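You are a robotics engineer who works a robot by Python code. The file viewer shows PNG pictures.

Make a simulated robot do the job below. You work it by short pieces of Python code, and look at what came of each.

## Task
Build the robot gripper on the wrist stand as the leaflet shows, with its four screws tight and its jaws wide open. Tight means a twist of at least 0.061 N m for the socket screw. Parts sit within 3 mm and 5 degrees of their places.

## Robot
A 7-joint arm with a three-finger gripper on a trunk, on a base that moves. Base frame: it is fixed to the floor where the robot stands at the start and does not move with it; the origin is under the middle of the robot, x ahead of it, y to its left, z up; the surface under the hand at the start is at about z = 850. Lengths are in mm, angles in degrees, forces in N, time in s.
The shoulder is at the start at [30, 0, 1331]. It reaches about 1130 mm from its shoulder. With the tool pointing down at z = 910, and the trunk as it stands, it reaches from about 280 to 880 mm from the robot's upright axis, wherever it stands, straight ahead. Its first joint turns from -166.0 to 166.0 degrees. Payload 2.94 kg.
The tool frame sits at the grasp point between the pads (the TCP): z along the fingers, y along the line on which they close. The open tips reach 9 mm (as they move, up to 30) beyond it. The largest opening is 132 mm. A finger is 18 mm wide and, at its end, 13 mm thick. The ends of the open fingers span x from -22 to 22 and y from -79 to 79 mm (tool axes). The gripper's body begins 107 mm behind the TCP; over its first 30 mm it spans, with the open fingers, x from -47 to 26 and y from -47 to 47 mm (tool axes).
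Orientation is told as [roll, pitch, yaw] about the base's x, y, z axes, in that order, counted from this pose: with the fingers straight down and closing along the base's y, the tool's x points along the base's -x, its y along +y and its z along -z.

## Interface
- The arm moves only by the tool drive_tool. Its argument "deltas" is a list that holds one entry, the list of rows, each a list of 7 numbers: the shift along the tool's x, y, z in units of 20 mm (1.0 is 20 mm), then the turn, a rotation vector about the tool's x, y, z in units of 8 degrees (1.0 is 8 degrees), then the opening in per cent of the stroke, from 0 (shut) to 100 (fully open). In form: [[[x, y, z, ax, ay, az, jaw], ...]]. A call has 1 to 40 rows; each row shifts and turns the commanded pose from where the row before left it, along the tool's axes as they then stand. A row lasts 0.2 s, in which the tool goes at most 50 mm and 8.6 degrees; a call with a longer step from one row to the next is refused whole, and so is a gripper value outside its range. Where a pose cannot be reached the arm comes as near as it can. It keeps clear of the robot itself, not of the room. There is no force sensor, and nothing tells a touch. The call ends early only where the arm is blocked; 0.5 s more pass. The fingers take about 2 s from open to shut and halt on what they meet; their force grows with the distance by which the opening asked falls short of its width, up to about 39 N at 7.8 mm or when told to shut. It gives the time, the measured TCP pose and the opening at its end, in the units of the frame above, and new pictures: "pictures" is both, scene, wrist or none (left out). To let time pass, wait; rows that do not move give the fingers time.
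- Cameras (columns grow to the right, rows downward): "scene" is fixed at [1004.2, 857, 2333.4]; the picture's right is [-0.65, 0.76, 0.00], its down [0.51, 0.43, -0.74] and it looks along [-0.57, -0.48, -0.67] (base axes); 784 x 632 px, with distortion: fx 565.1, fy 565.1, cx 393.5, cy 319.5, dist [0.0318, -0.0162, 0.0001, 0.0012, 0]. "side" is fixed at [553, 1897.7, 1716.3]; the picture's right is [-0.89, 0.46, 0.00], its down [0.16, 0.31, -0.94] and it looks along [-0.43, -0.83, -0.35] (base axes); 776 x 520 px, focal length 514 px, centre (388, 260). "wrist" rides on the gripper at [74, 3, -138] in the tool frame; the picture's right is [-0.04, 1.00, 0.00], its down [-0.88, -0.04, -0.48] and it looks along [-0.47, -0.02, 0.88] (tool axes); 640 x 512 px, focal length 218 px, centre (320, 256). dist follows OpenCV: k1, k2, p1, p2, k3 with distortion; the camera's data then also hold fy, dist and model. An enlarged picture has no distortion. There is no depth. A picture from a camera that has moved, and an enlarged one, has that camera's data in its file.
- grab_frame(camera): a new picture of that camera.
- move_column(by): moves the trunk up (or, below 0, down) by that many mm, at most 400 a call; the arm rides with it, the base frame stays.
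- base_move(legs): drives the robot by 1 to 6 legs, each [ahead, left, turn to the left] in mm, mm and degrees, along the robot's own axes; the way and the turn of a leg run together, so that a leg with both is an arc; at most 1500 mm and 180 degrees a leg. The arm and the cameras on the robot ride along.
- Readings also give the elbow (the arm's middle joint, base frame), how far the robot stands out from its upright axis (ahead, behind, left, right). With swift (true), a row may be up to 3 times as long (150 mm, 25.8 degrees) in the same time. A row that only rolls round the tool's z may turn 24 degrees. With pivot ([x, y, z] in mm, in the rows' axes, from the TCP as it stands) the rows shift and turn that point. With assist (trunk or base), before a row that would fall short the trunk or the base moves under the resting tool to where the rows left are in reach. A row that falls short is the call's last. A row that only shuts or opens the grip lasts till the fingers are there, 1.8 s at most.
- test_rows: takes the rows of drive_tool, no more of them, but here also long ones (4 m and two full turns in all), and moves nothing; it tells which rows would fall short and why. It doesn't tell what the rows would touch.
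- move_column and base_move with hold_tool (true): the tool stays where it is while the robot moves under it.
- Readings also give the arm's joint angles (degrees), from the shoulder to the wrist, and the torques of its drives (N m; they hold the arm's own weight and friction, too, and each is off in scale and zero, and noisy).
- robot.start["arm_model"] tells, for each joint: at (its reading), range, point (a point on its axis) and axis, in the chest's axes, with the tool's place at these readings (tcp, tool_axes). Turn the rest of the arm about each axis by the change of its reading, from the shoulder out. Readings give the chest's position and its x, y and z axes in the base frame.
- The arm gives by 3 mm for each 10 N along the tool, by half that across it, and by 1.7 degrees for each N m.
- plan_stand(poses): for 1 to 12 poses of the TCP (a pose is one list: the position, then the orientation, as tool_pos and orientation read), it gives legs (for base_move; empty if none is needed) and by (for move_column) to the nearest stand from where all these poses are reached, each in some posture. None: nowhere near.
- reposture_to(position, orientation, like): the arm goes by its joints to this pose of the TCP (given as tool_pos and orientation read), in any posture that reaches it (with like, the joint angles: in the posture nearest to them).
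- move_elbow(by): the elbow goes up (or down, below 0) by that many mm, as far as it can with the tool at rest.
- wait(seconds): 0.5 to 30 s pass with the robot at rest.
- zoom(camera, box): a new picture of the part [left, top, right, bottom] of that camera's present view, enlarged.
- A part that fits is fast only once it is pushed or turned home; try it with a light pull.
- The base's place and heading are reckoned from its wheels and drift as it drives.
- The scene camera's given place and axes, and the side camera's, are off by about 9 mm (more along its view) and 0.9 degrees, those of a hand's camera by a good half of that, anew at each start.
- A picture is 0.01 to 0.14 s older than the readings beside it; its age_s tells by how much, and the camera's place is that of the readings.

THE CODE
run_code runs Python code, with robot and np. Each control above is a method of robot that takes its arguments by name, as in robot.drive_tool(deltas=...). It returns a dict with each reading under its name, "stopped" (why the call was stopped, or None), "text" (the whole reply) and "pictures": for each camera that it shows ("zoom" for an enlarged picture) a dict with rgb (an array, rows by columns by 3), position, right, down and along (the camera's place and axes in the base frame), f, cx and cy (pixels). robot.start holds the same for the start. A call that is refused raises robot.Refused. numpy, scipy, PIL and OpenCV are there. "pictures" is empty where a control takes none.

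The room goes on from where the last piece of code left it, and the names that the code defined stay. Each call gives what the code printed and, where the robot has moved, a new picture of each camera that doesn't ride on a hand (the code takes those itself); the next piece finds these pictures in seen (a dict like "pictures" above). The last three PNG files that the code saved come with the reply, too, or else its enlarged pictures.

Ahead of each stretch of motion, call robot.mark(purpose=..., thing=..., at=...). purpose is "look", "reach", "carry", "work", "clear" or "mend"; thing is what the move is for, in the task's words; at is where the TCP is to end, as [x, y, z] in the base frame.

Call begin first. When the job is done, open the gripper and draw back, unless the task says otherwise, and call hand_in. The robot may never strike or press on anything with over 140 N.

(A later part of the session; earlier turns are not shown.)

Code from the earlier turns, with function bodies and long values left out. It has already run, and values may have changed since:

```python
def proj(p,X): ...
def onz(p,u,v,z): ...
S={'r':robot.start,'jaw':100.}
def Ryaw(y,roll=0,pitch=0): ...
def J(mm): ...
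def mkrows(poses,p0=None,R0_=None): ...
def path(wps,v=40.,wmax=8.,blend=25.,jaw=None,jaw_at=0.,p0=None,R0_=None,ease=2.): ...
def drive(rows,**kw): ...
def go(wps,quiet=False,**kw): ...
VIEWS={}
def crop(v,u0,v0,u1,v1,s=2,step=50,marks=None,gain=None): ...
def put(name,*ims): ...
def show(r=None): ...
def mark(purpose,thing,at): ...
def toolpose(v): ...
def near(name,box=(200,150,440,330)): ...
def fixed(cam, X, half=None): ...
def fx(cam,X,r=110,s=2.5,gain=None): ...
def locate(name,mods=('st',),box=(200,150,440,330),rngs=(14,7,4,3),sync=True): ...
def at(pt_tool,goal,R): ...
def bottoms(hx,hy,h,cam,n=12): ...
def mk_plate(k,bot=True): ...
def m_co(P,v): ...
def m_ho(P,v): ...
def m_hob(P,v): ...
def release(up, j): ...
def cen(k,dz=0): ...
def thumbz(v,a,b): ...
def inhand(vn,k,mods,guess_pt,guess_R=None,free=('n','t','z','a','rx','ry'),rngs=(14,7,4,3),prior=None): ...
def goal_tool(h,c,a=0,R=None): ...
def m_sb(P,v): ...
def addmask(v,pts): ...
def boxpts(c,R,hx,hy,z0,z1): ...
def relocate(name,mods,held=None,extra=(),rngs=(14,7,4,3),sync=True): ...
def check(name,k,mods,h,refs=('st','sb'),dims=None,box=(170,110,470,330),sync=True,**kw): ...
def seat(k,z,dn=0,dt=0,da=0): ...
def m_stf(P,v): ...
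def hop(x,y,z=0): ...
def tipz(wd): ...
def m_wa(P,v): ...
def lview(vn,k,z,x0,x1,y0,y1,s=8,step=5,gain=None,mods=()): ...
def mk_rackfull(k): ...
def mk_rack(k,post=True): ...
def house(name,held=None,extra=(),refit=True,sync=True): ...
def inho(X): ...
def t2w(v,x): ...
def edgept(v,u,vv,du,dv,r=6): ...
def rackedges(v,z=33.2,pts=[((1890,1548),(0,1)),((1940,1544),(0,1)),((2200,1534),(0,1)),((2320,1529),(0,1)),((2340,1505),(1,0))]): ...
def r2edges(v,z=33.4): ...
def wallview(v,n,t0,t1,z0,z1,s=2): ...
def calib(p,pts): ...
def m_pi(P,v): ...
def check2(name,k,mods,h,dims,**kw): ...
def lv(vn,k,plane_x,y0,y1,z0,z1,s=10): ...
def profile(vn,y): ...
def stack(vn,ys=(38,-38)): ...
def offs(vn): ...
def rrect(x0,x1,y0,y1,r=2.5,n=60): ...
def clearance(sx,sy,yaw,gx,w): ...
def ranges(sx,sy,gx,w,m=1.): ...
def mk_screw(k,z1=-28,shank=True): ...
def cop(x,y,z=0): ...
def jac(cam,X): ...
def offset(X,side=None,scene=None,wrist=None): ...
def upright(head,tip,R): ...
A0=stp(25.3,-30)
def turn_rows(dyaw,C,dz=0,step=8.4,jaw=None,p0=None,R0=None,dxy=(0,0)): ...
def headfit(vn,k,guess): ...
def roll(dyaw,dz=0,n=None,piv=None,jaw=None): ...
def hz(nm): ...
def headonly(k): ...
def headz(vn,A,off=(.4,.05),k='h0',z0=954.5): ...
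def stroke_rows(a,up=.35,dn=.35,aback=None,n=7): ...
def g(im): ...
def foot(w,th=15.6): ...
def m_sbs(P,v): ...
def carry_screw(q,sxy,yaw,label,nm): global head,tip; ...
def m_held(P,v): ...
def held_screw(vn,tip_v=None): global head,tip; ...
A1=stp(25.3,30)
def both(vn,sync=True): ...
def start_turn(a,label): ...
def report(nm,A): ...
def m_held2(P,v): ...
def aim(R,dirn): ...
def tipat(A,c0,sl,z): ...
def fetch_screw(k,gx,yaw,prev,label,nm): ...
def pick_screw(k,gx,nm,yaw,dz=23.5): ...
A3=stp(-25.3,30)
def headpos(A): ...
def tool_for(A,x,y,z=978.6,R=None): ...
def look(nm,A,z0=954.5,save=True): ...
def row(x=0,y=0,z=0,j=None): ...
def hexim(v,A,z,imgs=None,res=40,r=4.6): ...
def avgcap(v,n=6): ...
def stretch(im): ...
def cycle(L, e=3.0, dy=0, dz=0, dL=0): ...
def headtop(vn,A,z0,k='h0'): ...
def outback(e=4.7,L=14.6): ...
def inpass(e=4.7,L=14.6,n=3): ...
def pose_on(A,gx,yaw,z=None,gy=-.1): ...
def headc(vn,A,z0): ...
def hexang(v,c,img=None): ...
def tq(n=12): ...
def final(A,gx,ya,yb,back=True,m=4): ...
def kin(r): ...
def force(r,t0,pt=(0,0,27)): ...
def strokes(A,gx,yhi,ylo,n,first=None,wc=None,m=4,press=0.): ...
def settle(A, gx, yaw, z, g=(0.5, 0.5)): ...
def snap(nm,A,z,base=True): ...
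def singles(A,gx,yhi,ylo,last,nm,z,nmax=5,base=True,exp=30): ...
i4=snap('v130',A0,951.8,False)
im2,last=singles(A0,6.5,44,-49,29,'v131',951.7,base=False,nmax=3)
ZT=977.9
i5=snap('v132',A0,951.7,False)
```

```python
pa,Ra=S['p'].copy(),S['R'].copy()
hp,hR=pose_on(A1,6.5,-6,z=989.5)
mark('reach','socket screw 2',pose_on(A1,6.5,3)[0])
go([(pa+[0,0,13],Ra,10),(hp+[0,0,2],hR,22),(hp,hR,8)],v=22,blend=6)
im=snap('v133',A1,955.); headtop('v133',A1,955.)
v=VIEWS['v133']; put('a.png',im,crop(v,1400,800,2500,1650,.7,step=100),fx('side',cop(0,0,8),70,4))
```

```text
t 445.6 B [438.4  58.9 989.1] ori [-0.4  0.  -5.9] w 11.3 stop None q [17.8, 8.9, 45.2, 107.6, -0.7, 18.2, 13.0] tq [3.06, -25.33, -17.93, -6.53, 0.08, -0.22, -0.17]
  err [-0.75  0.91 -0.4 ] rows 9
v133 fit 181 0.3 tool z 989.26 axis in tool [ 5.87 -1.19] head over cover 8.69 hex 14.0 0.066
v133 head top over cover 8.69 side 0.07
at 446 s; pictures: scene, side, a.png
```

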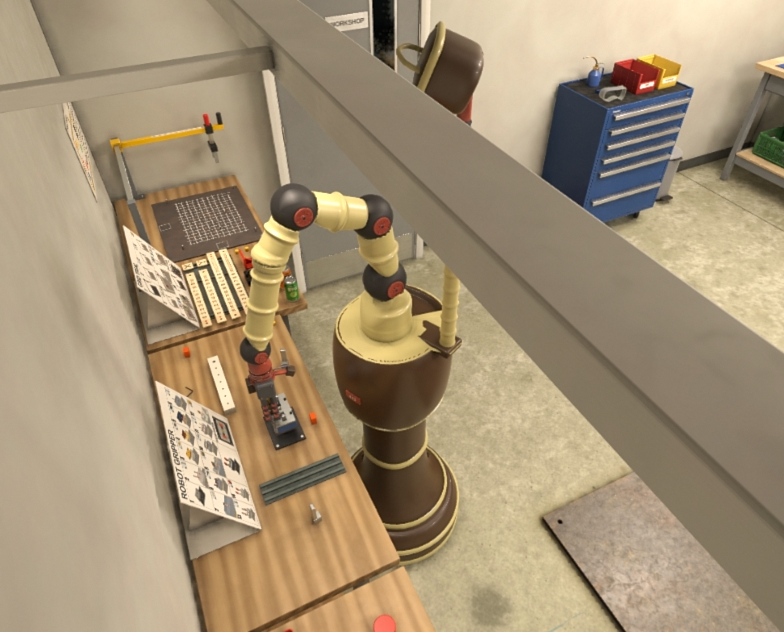

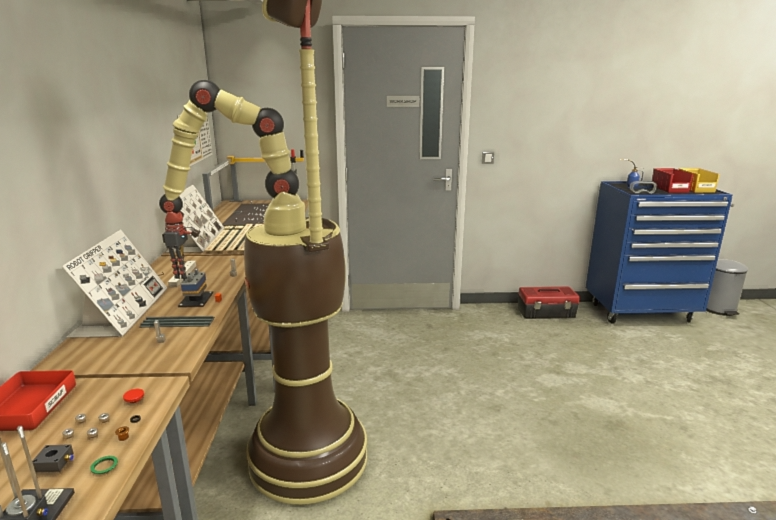

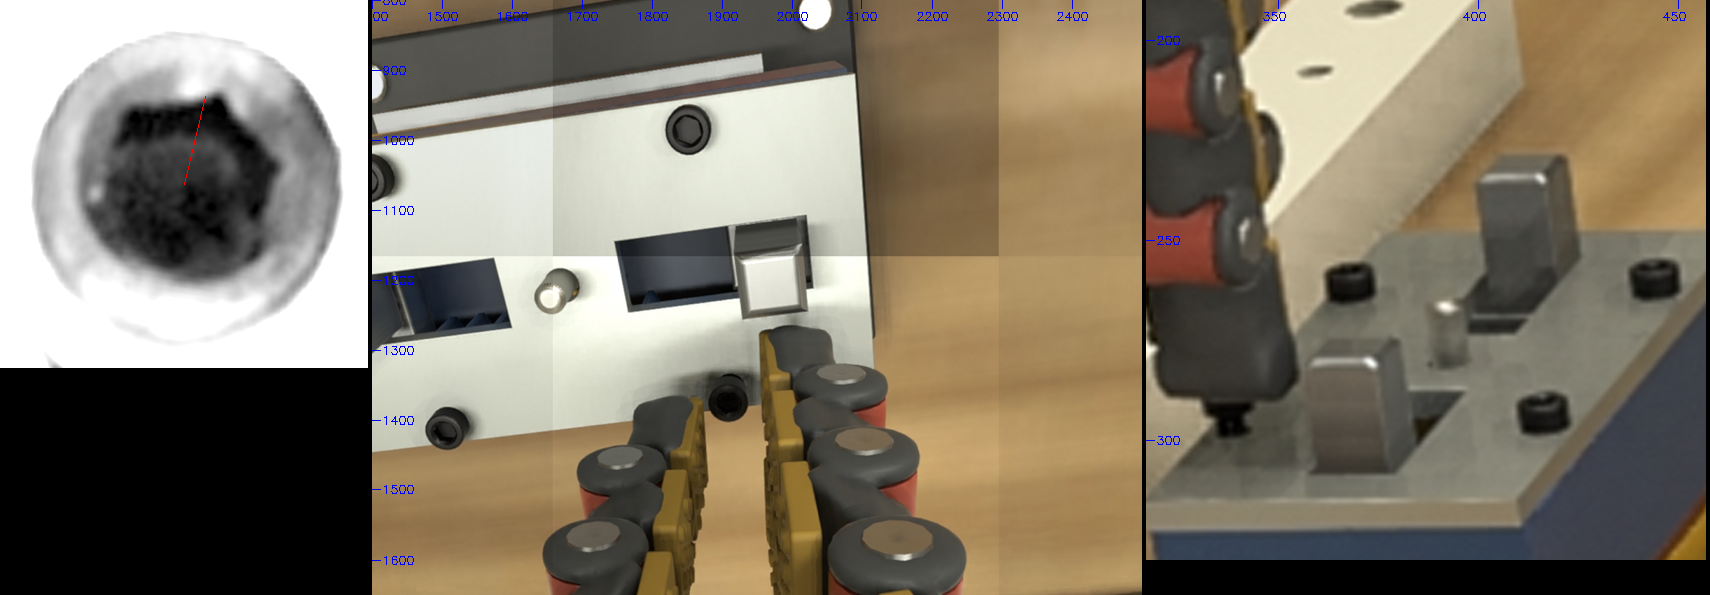

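```python
mark('work','socket screw 2',pose_on(A1,6.5,-90)[0])
ZT=980.0; ims=[im]
strokes(A1,6.5,3,-90,2,first=3,press=1.5); ims.append(snap('v134a',A1,954.6,False)); settle(A1,6.5,-90,978.5,(.6,.4))
ZT=978.8
strokes(A1,6.5,3,-90,4); ims.append(snap('v134b',A1,953.8,False)); settle(A1,6.5,-90,ZT,(.6,.5))
v=VIEWS['v134b']; put('a.png',*ims,crop(v,1600,1200,2150,1700,.8,step=100))
```

```text
t 451.5 B [433.4  52.3 978.4] ori [  0.    0.2 -90.2] w 11.9 stop None q [19.1, 10.4, 45.8, 107.8, 1.1, 15.7, 94.5] tq [2.78, -25.67, -17.2, -6.08, -0.05, -0.31, -0.14]
v134a fit 78 0.28 tool z 978.94 axis in tool [ 6.48 -1.16] head over cover 8.07 hex 13.0 0.116
   off [ 1.04 -0.04  0.44] [ 0.01  0.13 -0.2 ]
t 462.5 B [430.4  51.5 979.7] ori [  0.2   0.3 -90.2] w 11.2 stop None q [19.1, 9.9, 46.1, 108.1, 1.3, 15.4, 94.3] tq [2.73, -23.2, -16.84, -6.04, -0.15, -0.11, -0.19]
v134b fit 67 0.28 tool z 979.65 axis in tool [6.19 1.08] head over cover 7.35 hex 18.0 0.081
   off [-1.31  0.2   0.85] [ 0.23  0.25 -0.23]
at 463 s; pictures: scene, side, a.png
```

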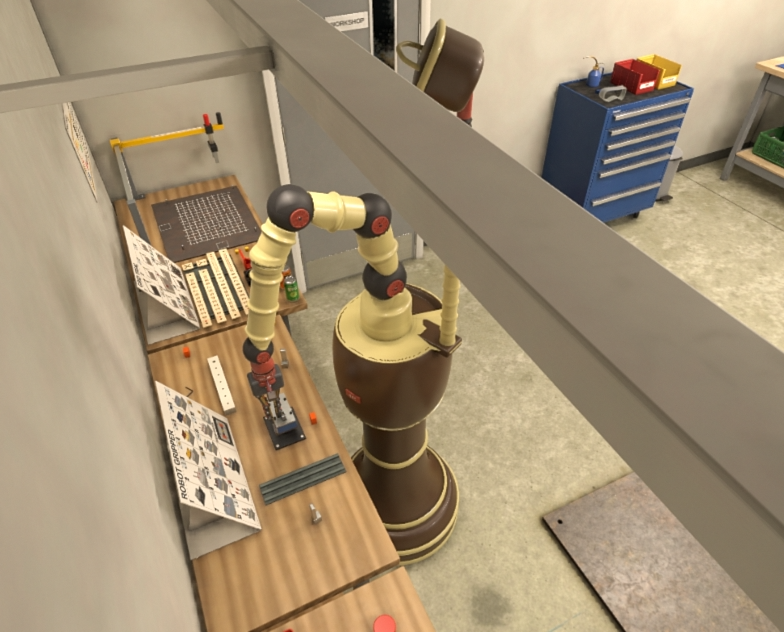

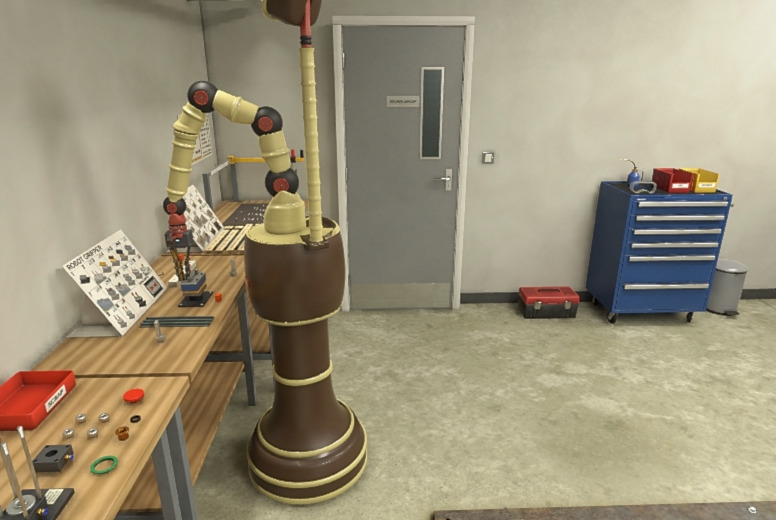

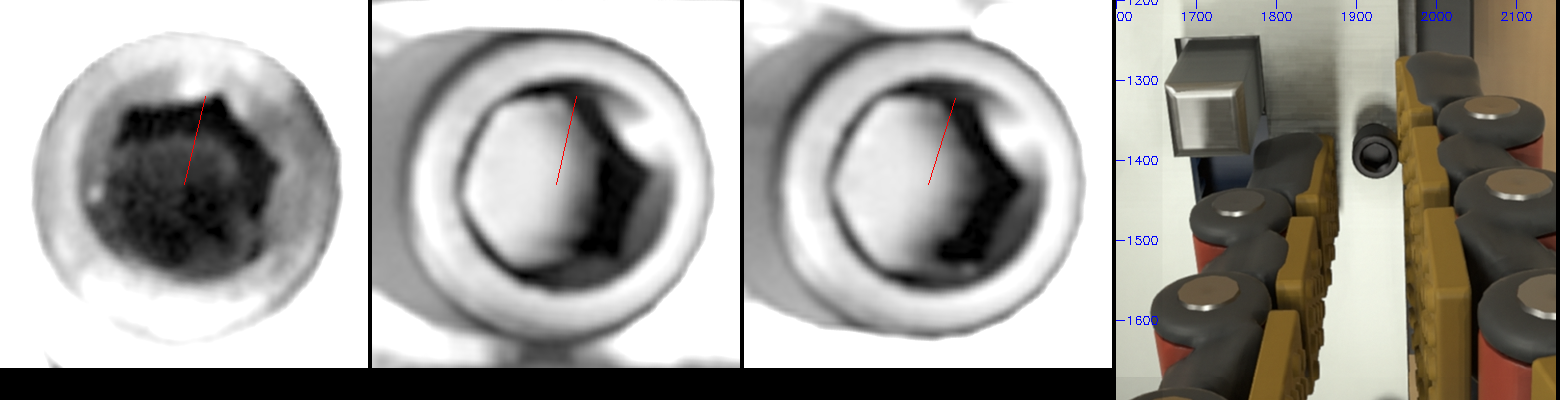

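```python
ims=[]
for k,(n,z,zt) in enumerate(((4,953.2,978.6),(4,952.4,978.4),(2,952.,978.2))):
    ZT=zt; strokes(A1,6.5,3,-90,n); ims.append(snap('v135'+'abc'[k],A1,z,False)); settle(A1,6.5,-90,ZT,(.5,.5))
put('a.png',*ims)
```

```text
t 474.6 B [431.3  52.2 977.4] ori [ -0.1   0.2 -90. ] w 11.2 stop None q [18.9, 10.1, 46.5, 107.5, 0.9, 15.8, 94.5] tq [2.05, -24.37, -18.01, -6.71, -0.06, -0.15, -0.18]
v135a fit 69 0.32 tool z 977.97 axis in tool [6.21 0.83] head over cover 6.58 hex 31.0 0.083
   off [-0.93  0.22 -0.63] [-0.01  0.16 -0.04]
t 485.7 B [433.3  51.9 976.9] ori [ -0.2   0.  -90. ] w 11.2 stop None q [18.7, 10.3, 46.3, 107.3, 0.0, 16.0, 95.6] tq [2.88, -24.67, -18.01, -6.71, 0.09, -0.2, -0.14]
v135b fit 73 0.25 tool z 977.77 axis in tool [ 5.76 -0.63] head over cover 5.65 hex 39.0 0.039
   off [ 0.58  0.81 -0.63] [-0.1  -0.16  0.03]
t 491.9 B [431.4  51.9 976.9] ori [ -0.2  -0.1 -90. ] w 11.9 stop None q [18.7, 10.8, 45.5, 108.0, -0.4, 15.7, 95.9] tq [2.27, -24.62, -17.75, -6.69, -0.02, -0.18, -0.19]
v135c fit 68 0.3 tool z 977.93 axis in tool [6.49 0.73] head over cover 5.22 hex 58.0 0.135
   off [-0.76  0.12 -0.27] [-0.15 -0.24 -0.04]
at 492 s; pictures: scene, side, a.png
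```

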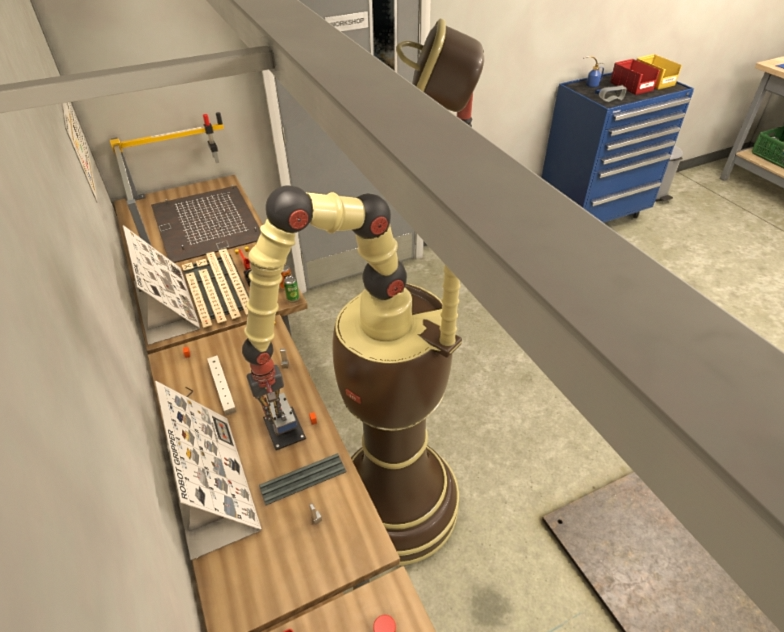

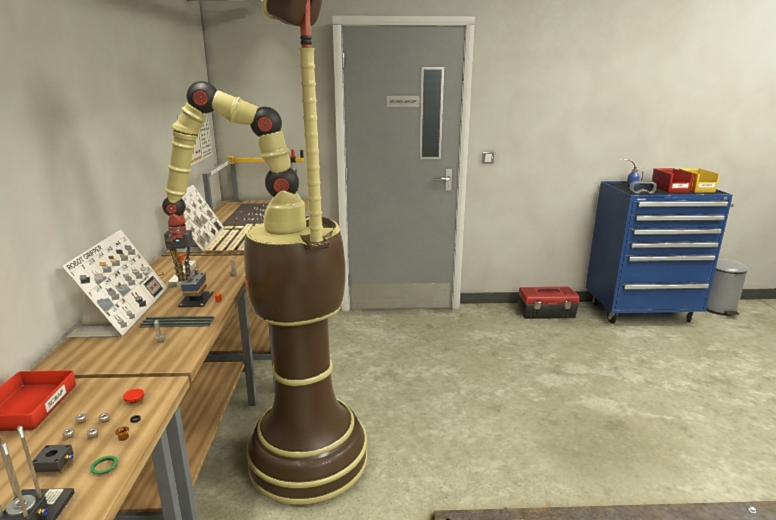

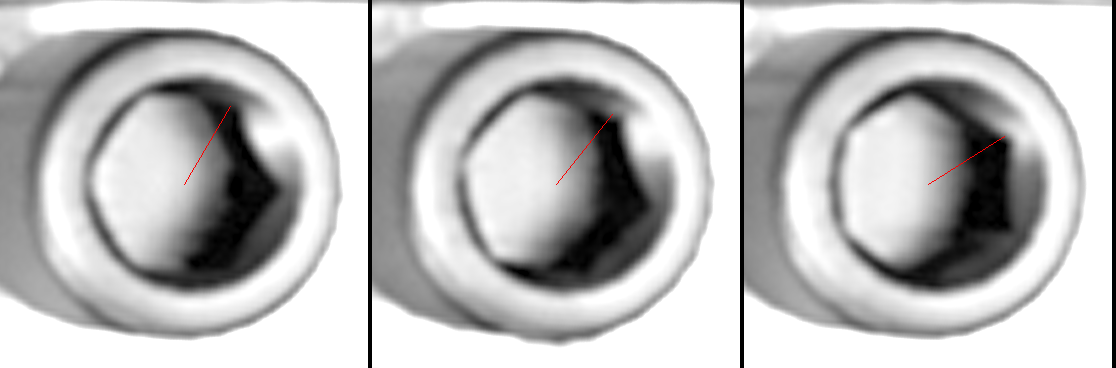

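```python
ZT=978.0
im2,last=singles(A1,6.5,3,-90,58,'v136',951.7,base=False,nmax=4,exp=33)
put('b.png',ims[-1],*im2)
```

```text
t 495.1 B [432.6  51.9 976.2] ori [ -0.2   0.  -89.9] w 11.9 stop None q [18.9, 11.1, 45.0, 108.3, 0.0, 15.5, 95.3] tq [1.95, -25.44, -17.64, -5.96, -0.03, -0.27, -0.1]
v136a fit 73 0.28 tool z 977.60 axis in tool [ 7.08 -0.14] head over cover 4.99 hex 28.0 0.08
   off [ 0.14 -0.51 -0.4 ] [-0.18 -0.16  0.08]
   step 30.0
t 498.3 B [432.7  52.1 977.6] ori [  0.2   0.1 -90. ] w 11.9 stop None q [19.0, 10.9, 45.0, 108.6, 0.7, 15.1, 94.7] tq [2.74, -25.31, -17.7, -5.91, -0.05, -0.14, -0.16]
v136b fit 77 0.28 tool z 978.03 axis in tool [6.63 0.37] head over cover 4.86 hex 7.0 0.133
   off [-0.54 -0.17  0.03] [ 0.15  0.07 -0.01]
   step 39.0
t 501.6 B [431.8  52.6 977.7] ori [  0.    0.2 -89.9] w 11.9 stop None q [19.0, 11.2, 44.7, 108.6, 1.0, 15.4, 94.3] tq [2.92, -25.52, -17.58, -5.98, 0.04, -0.25, -0.19]
v136c fit 75 0.25 tool z 978.50 axis in tool [ 6.03 -0.32] head over cover 4.84 hex 18.0 0.065
   off [0.23 0.42 0.5 ] [0.02 0.12 0.16]
   step 11.0
at 502 s; pictures: scene, side, b.png
```

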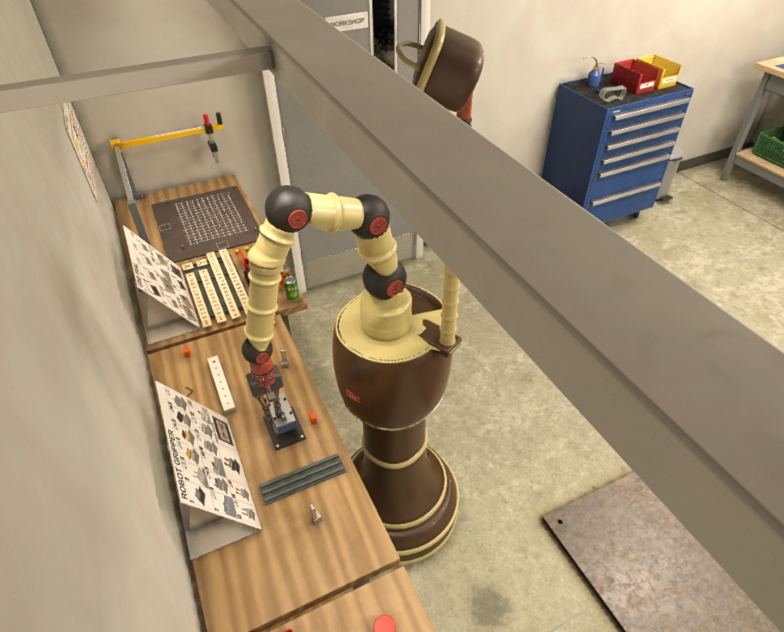

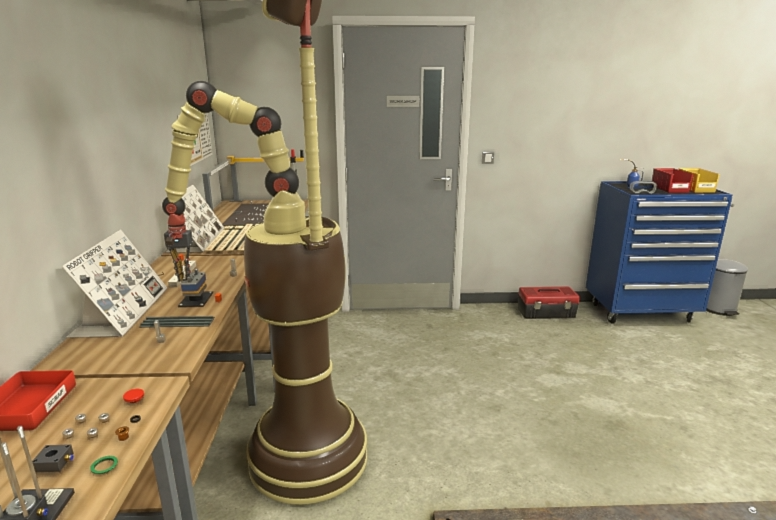

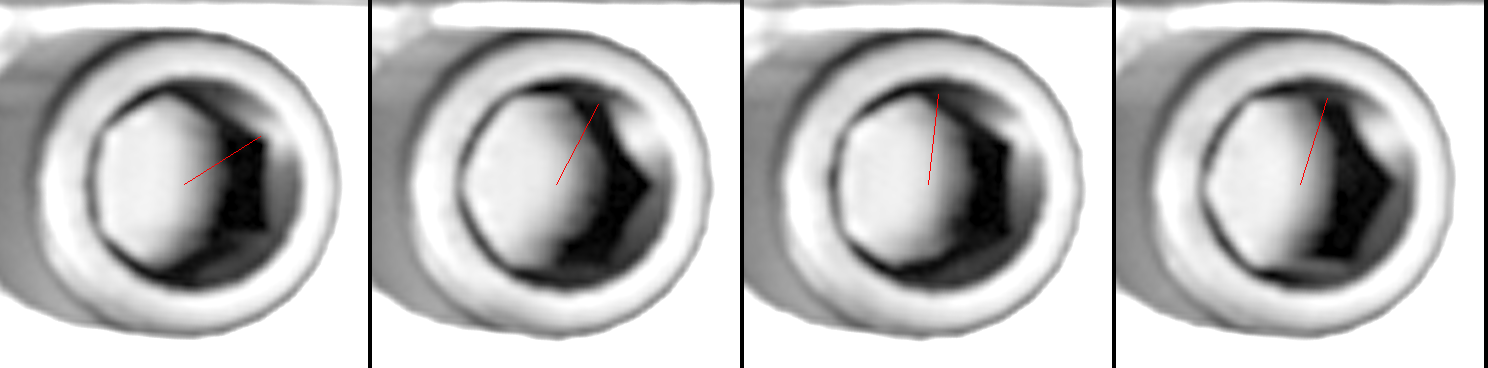

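```python
ZT=977.9
strokes(A1,6.5,-52,-87,1,wc=0.,m=3); i5=snap('v137',A1,951.6,False); settle(A1,6.5,-87,ZT)
put('a.png',im2[-1],i5)
```

```text
t 504.1 B [431.8  51.4 977.2] ori [ -0.2   0.1 -87. ] w 11.9 stop None q [19.1, 11.3, 44.8, 108.3, 1.1, 15.5, 91.3] tq [2.3, -24.42, -17.61, -6.4, -0.05, -0.23, -0.08]
v137 fit 71 0.26 tool z 977.56 axis in tool [6.63 0.35] head over cover 4.82 hex 57.0 0.12
   off [-0.35 -0.19 -0.34] [-0.23  0.1  -0.06]
at 504 s; pictures: scene, side, a.png
```

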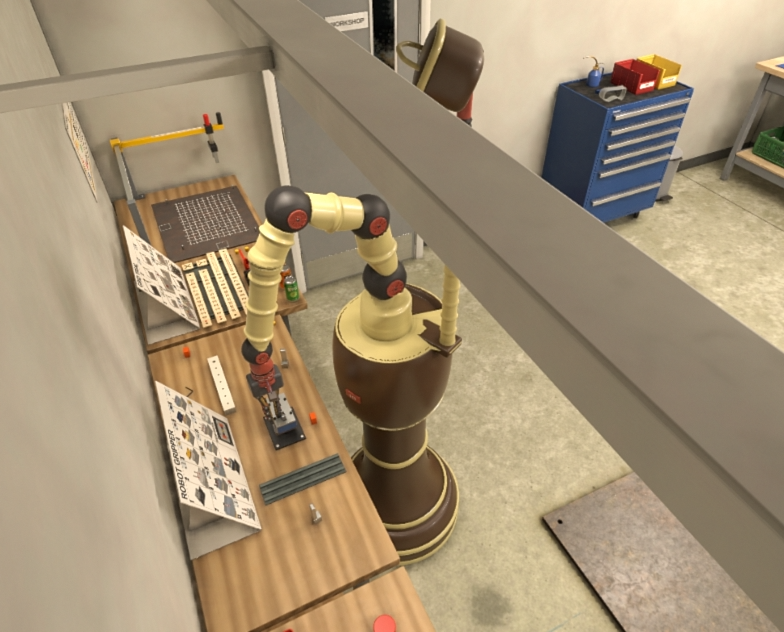

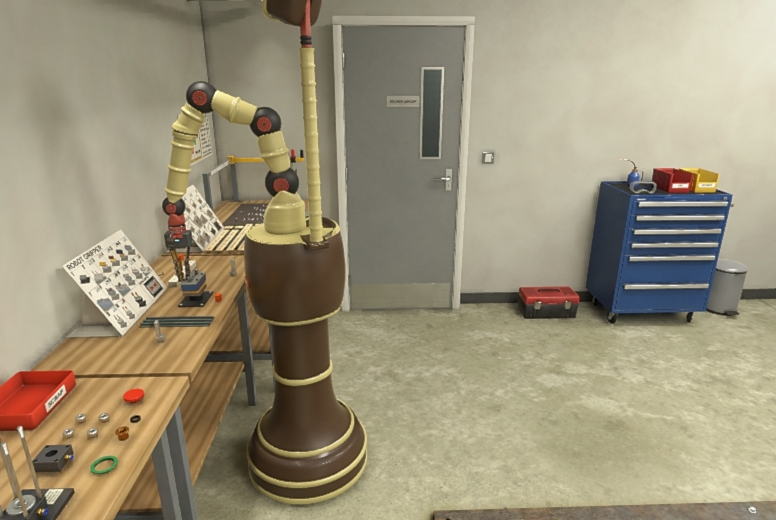

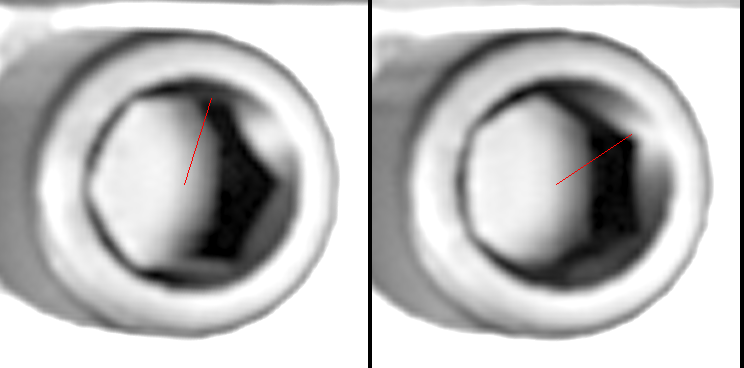

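```python
ZT=978.0
strokes(A1,6.5,3,-90,1,wc=0.); i6=snap('v138',A1,951.6,False); settle(A1,6.5,-90,ZT)
put('b.png',i5,i6)
```

```text
t 507.3 B [432.3  51.6 977.8] ori [ -0.2   0.  -90.1] w 12.1 stop None q [19.0, 10.9, 45.2, 108.1, 0.5, 15.7, 95.0] tq [1.75, -24.77, -17.26, -6.38, -0.03, -0.32, -0.1]
v138 fit 74 0.2 tool z 978.44 axis in tool [ 6.92 -0.51] head over cover 4.77 hex 15.0 0.115
   off [ 0.5  -0.42  0.44] [-0.21 -0.01 -0.05]
at 507 s; pictures: scene, side, b.png
```

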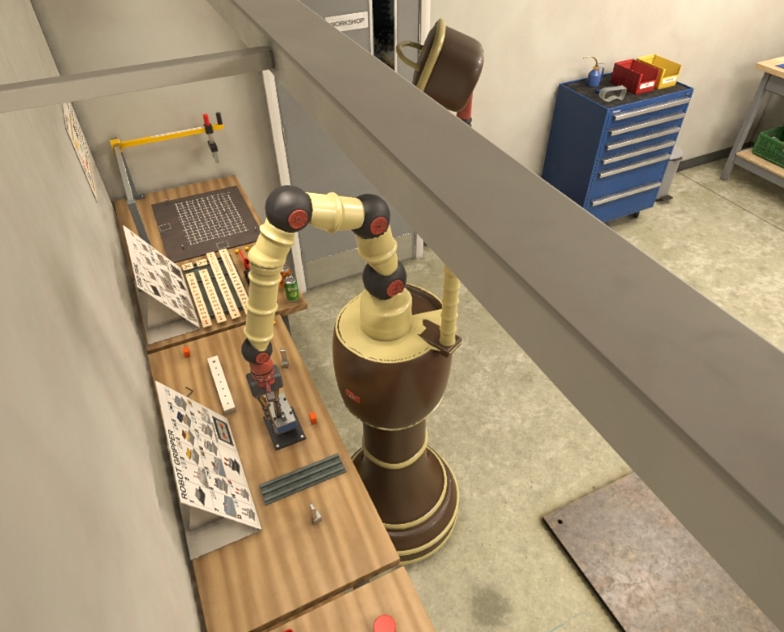

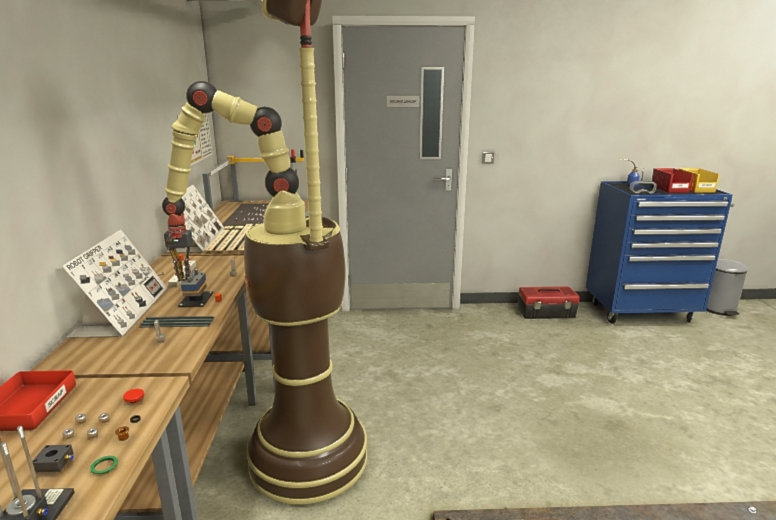

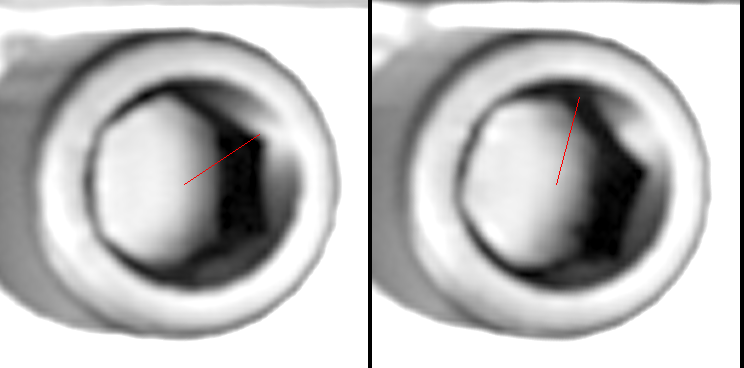

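```python
ZT=977.9
strokes(A1,6.5,-52,-87,1,wc=0.,m=3); i7=snap('v139',A1,951.6,False); settle(A1,6.5,-87,ZT)
put('a.png',i6,i7)
```

```text
t 510.0 B [432.   52.4 977.6] ori [  0.3  -0.  -86.8] w 11.2 stop None q [18.9, 10.8, 45.3, 108.4, 0.7, 15.1, 91.7] tq [2.13, -24.78, -17.78, -6.47, -0.03, -0.18, -0.11]
v139 fit 75 0.26 tool z 978.36 axis in tool [ 6.43 -0.06] head over cover 4.83 hex 20.0 0.067
   off [-0.18  0.06  0.46] [ 0.33 -0.    0.12]
at 510 s; pictures: scene, side, a.png
```

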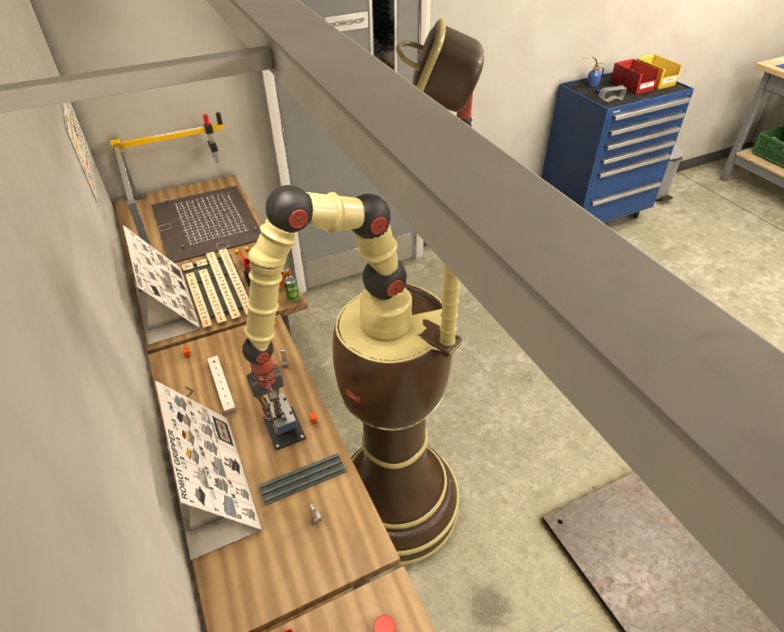

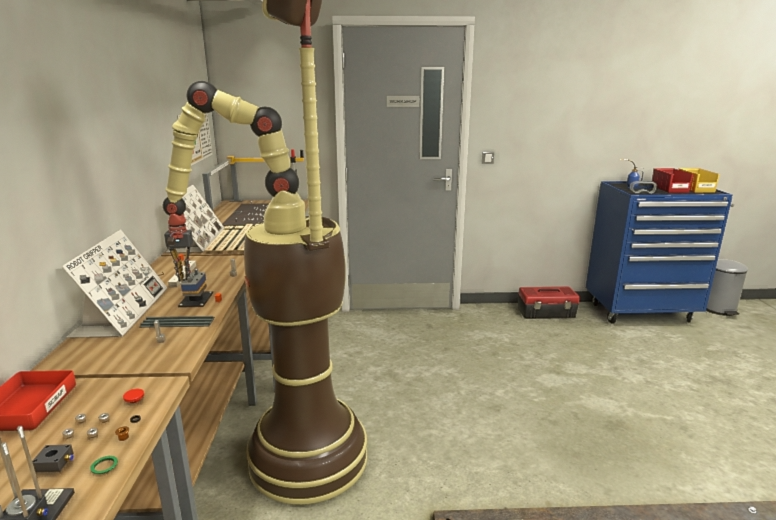

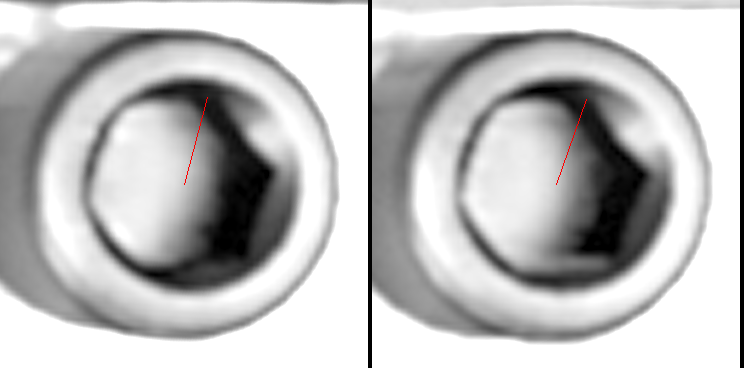

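```python
ZT=977.45
strokes(A1,6.5,-52,-87,1,wc=0.,m=3); i8=snap('v140',A1,951.6,False)
put('b.png',i7,i8)
```

```text
t 512.9 B [431.5  51.9 976.1] ori [  0.2   0.2 -87. ] w 11.2 stop None q [19.0, 11.0, 45.3, 108.2, 1.0, 15.3, 91.3] tq [2.09, -25.03, -17.65, -6.22, -0.02, -0.24, -0.12]
v140 fit 76 0.18 tool z 977.68 axis in tool [ 6.29 -0.22] head over cover 4.90 hex 14.0 0.069
at 513 s; pictures: scene, side, b.png
```

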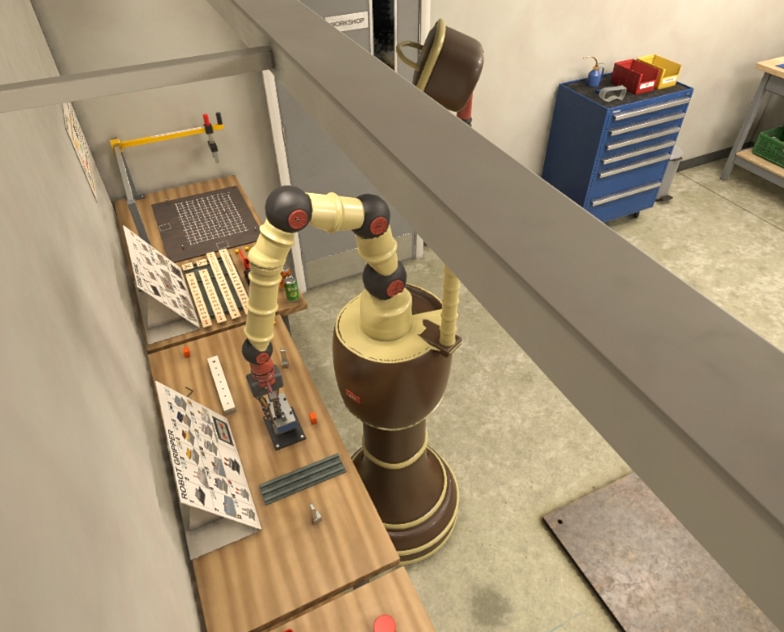

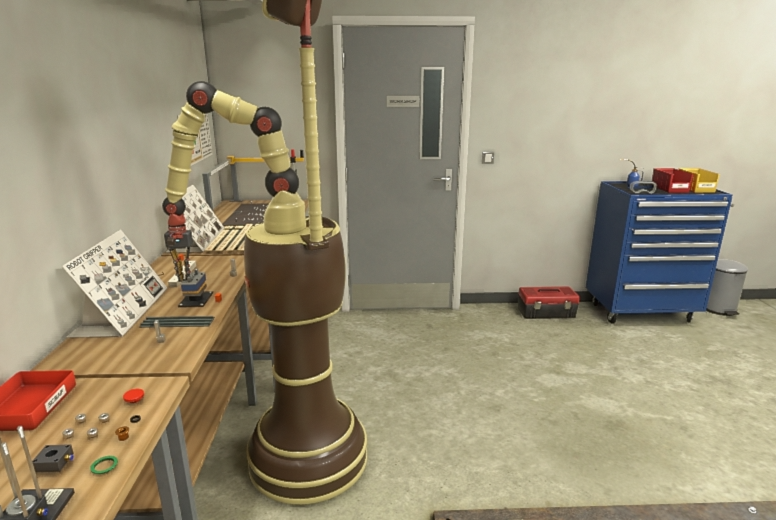

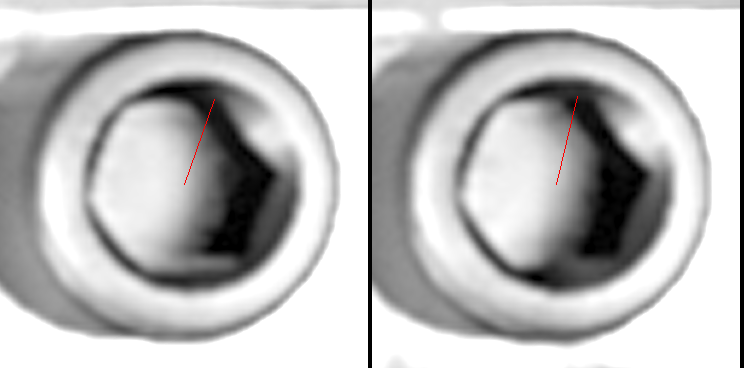

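```python
settle(A1,6.5,-87,ZT)
pa,Ra=S['p'].copy(),S['R'].copy()
hp,hR=pose_on(A3,-6.5,20,z=987.)
mark('reach','socket screw 4',pose_on(A3,-6.5,33)[0])
ps=path([(pa+[0,0,27],Ra,14),(np.array([hp[0],hp[1],1005.]),Ryaw(10),20),(hp,hR,9)],v=20,blend=7,wmax=16)
drive(mkrows(ps),swift=True); show()
im=snap('v141',A3,951.7)
v=VIEWS['v141']; put('a.png',im,crop(v,1400,1000,2500,1850,.7,step=100),fx('side',cop(0,0,8),70,4))
```

```text
off [0.04 0.12 0.23] [0.18 0.21 0.08]
t 516.5 B [376.8  56.4 985.5] ori [-0.1  0.2 19.9] w 11.2 stop None q [17.2, 5.1, 47.3, 115.7, -0.4, 12.0, -12.3] tq [2.9, -21.51, -16.41, -5.47, 0.1, -0.12, -0.15]
v141 fit 132 0.26 tool z 986.72 axis in tool [-6.11 -0.07] head over cover 5.49 hex 59.0 0.079
at 517 s; pictures: scene, side, a.png
```

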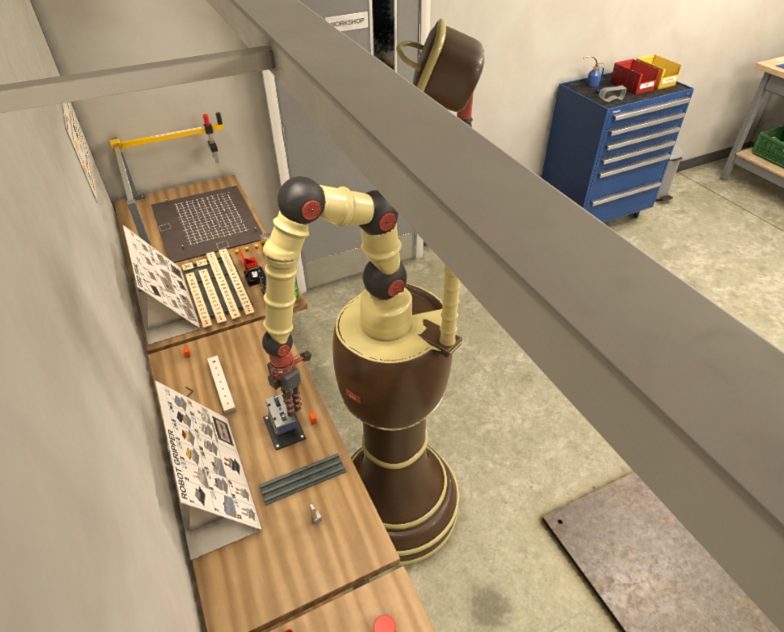

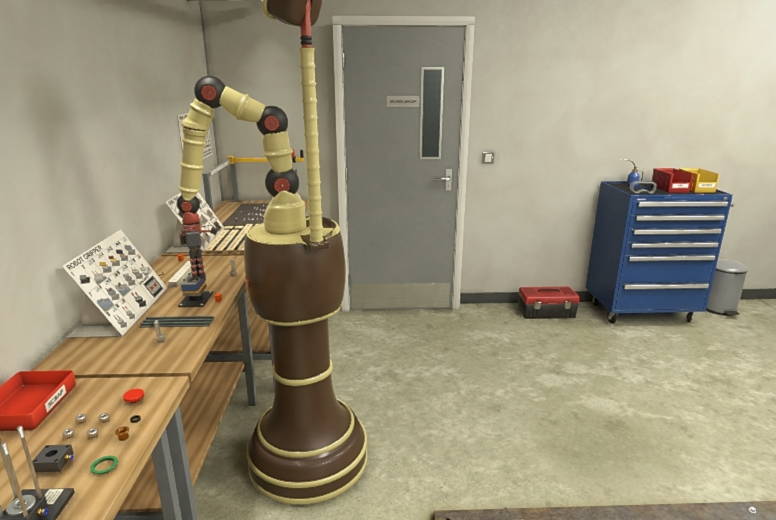

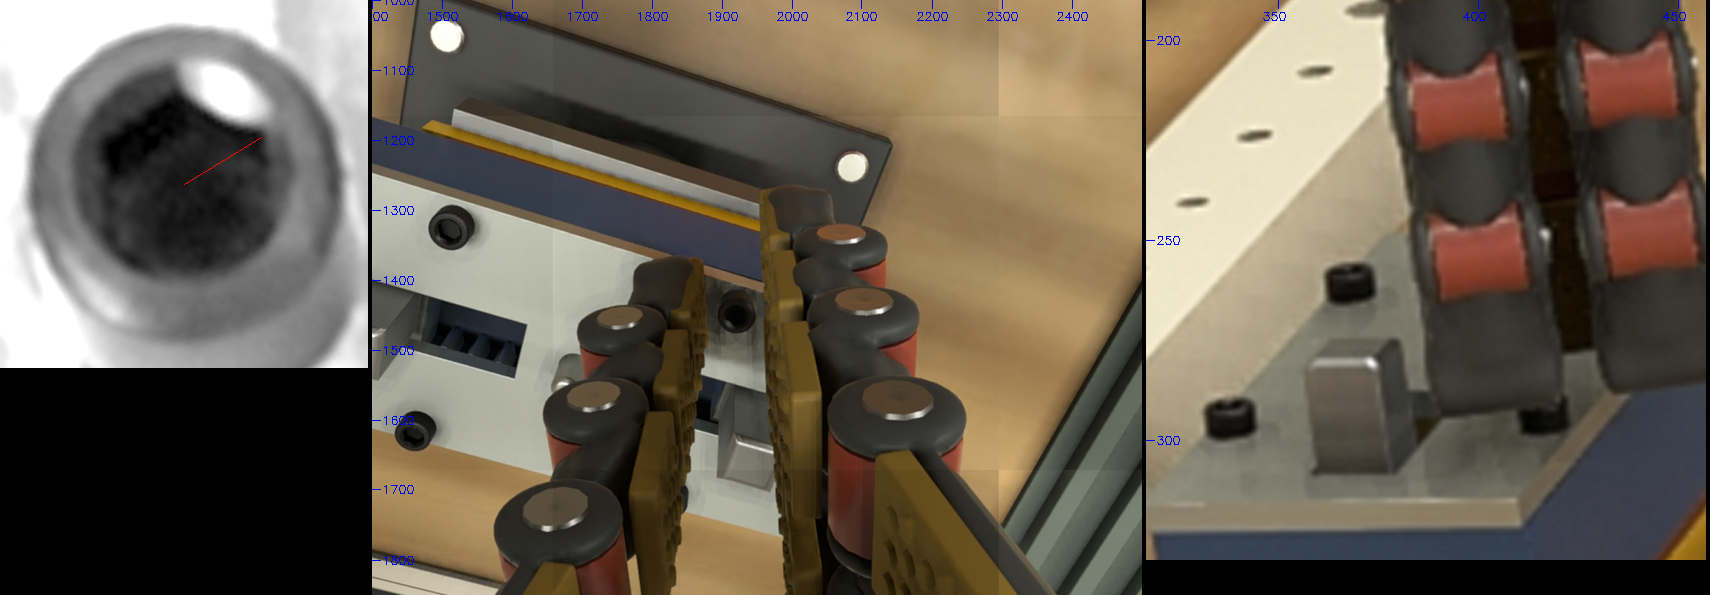

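```python
mark('work','socket screw 4',pose_on(A3,-6.5,-2)[0])
ZT=977.8
strokes(A3,-6.5,33,-2,1,first=3,wc=0.,m=3); i9=snap('v142',A3,951.7)
put('b.png',im,i9)
```

```text
t 519.3 B [375.9  57.8 977.6] ori [ 0.  -0.2 -1.8] w 11.2 stop None q [17.0, 6.2, 47.7, 115.5, 0.9, 10.2, 8.2] tq [2.53, -22.63, -16.37, -4.95, -0.02, -0.29, -0.1]
v142 fit 107 0.24 tool z 977.44 axis in tool [-5.23  0.38] head over cover 5.58 hex 2.0 0.128
at 519 s; pictures: scene, side, b.png
```

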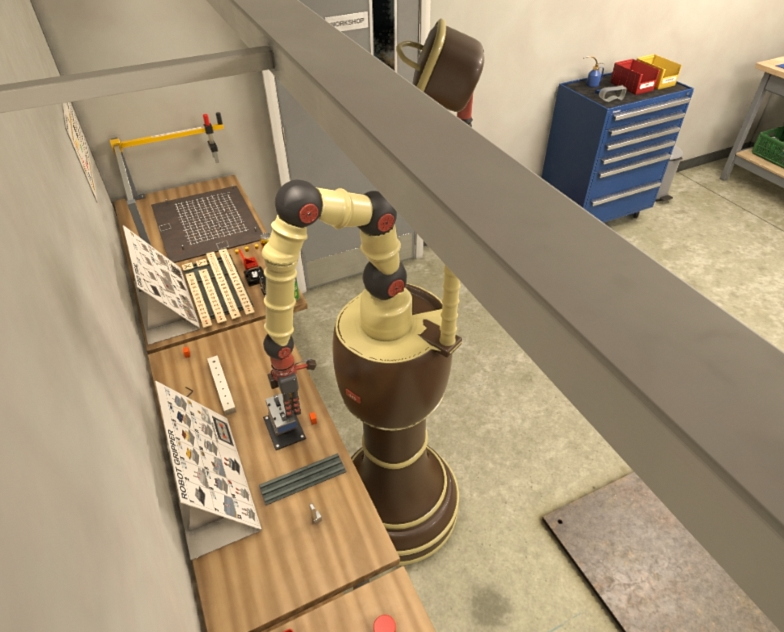

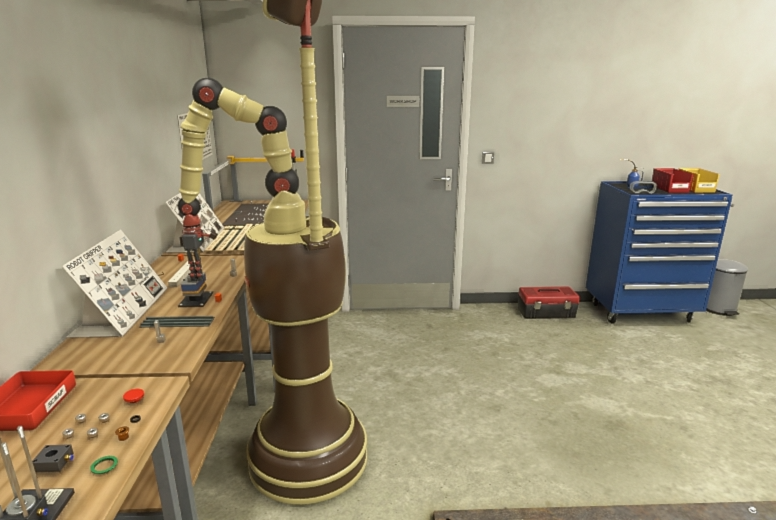

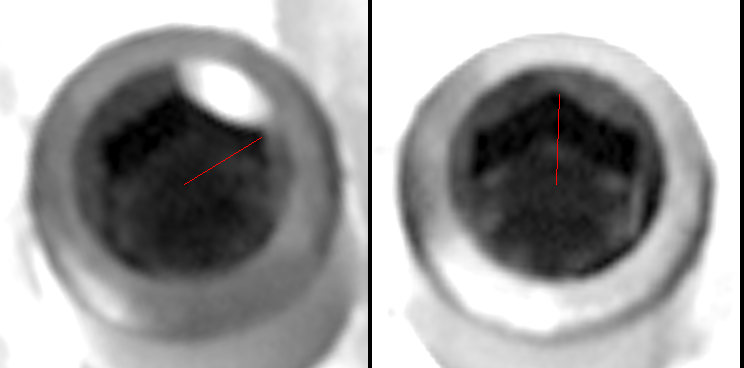

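```python
K0=np.array([290,-461,855.])
ims=[]
for cam in ('scene','side'):
    z=fixed(cam,K0); u,w=proj(z,K0); ims.append(crop(z,u-50,w-50,u+50,w+50,5,step=20,marks=[(u,w)]))
v=VIEWS['v82']; print(proj(v,K0))
put('a.png',*ims)
for n_,v in VIEWS.items():
    try:
        u,w=proj(v,K0); H,W=v['rgb'].shape[:2]
        if 30<u<W-30 and 30<w<H-30 and v['rgb'][int(w),int(u)].sum()>0 and (K0-v['position'])@v['along']>0: print(n_,round(u),round(w),round(np.linalg.norm(K0-v['position'])),end=' | ')
    except Exception as e: pass
```

```text
[ 927.91 2272.01]
v0 1829 1189 413 |
at 519 s; pictures: a.png
```

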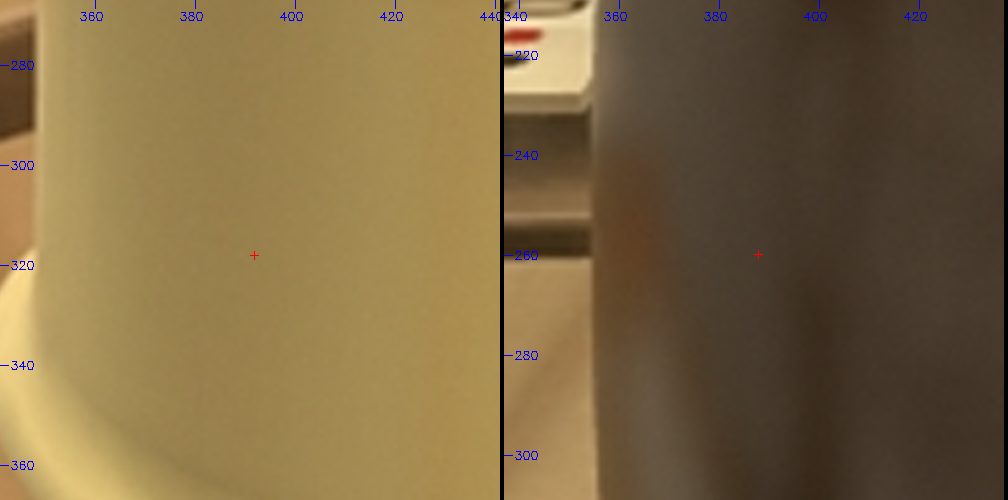

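```python
ims=[]
for vn in ('v0','v82'):
    v=VIEWS[vn]; u,w=proj(v,K0); ims.append(crop(v,u-60,w-60,u+60,w+60,5,step=20,marks=[(u,w)]))
put('a.png',*ims)
```

```text
at 519 s; pictures: a.png
```

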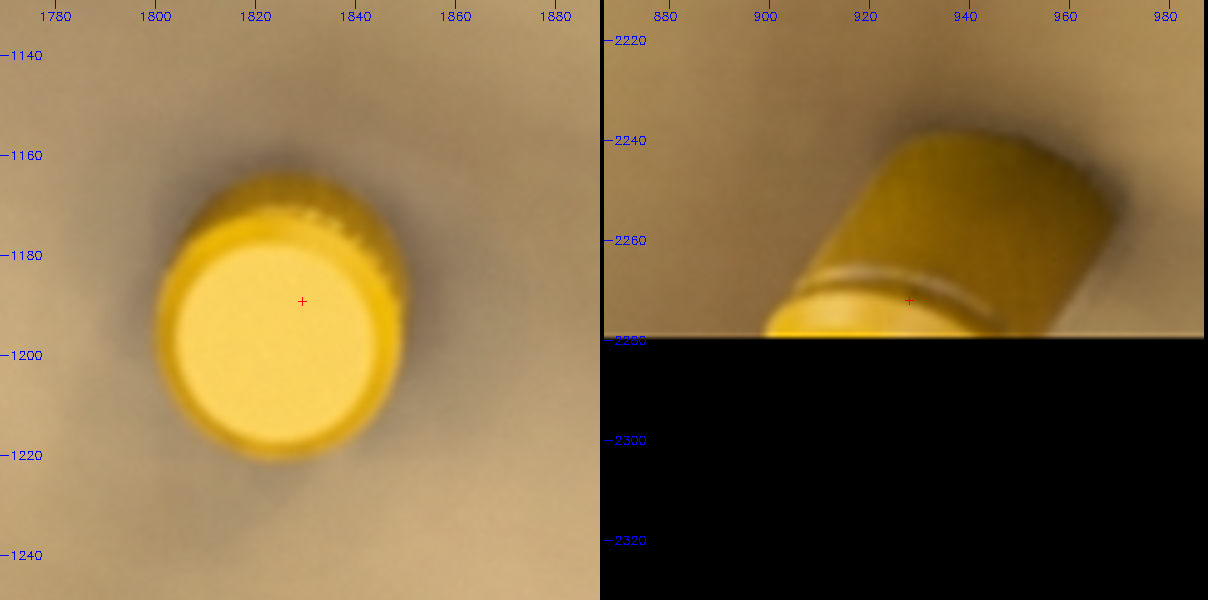

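```python
K=onz(VIEWS['v0'],1824,1197,863.5); print(K)
pa,Ra=S['p'].copy(),S['R'].copy(); Rk=Ryaw(-10)
hov=np.array([K[0],K[1],925.])
mark('reach','gold knob',[K[0],K[1],885])
wps=[(pa+[0,0,18],Ra,14),(pa+[-4,-10,36],Ra,25),(np.array([305,-370,1005.]),Rk,45),(hov+[0,4,30],Rk,40),(hov,Rk,18)]
print(robot.test_rows(deltas=[mkrows(path(wps,v=45))])['text'][:300])
go(wps,v=45,jaw=J(28),jaw_at=.3)
v=near('v143',(170,110,470,330)); print(toolpose(v))
u,w=proj(v,K); put('a.png',crop(v,1100,700,2800,1950,.55,step=200),crop(v,u-90,w-110,u+90,w+70,4,step=20,marks=[(u,w)]))
```

```text
[ 290.61 -461.93  863.5 ]
every row is in reach
t 524.0 B [ 285.8 -462.1  926.2] ori [ -0.1  -0.2 -10. ] w 28.3 stop None q [85.8, 29.4, 39.7, 87.7, 0.4, 22.9, -51.7] tq [2.34, -33.63, -19.61, -7.65, -0.03, -0.25, -0.1]
  err [-4.82 -0.2   1.2 ] rows 18
(array([ 285.8 , -462.13,  926.2 ]), array([[-0.98,  0.17,  0.  ],
       [ 0.17,  0.98, -0.  ],
       [-0.  , -0.  , -1.  ]]))
at 524 s; pictures: scene, side, a.png
```

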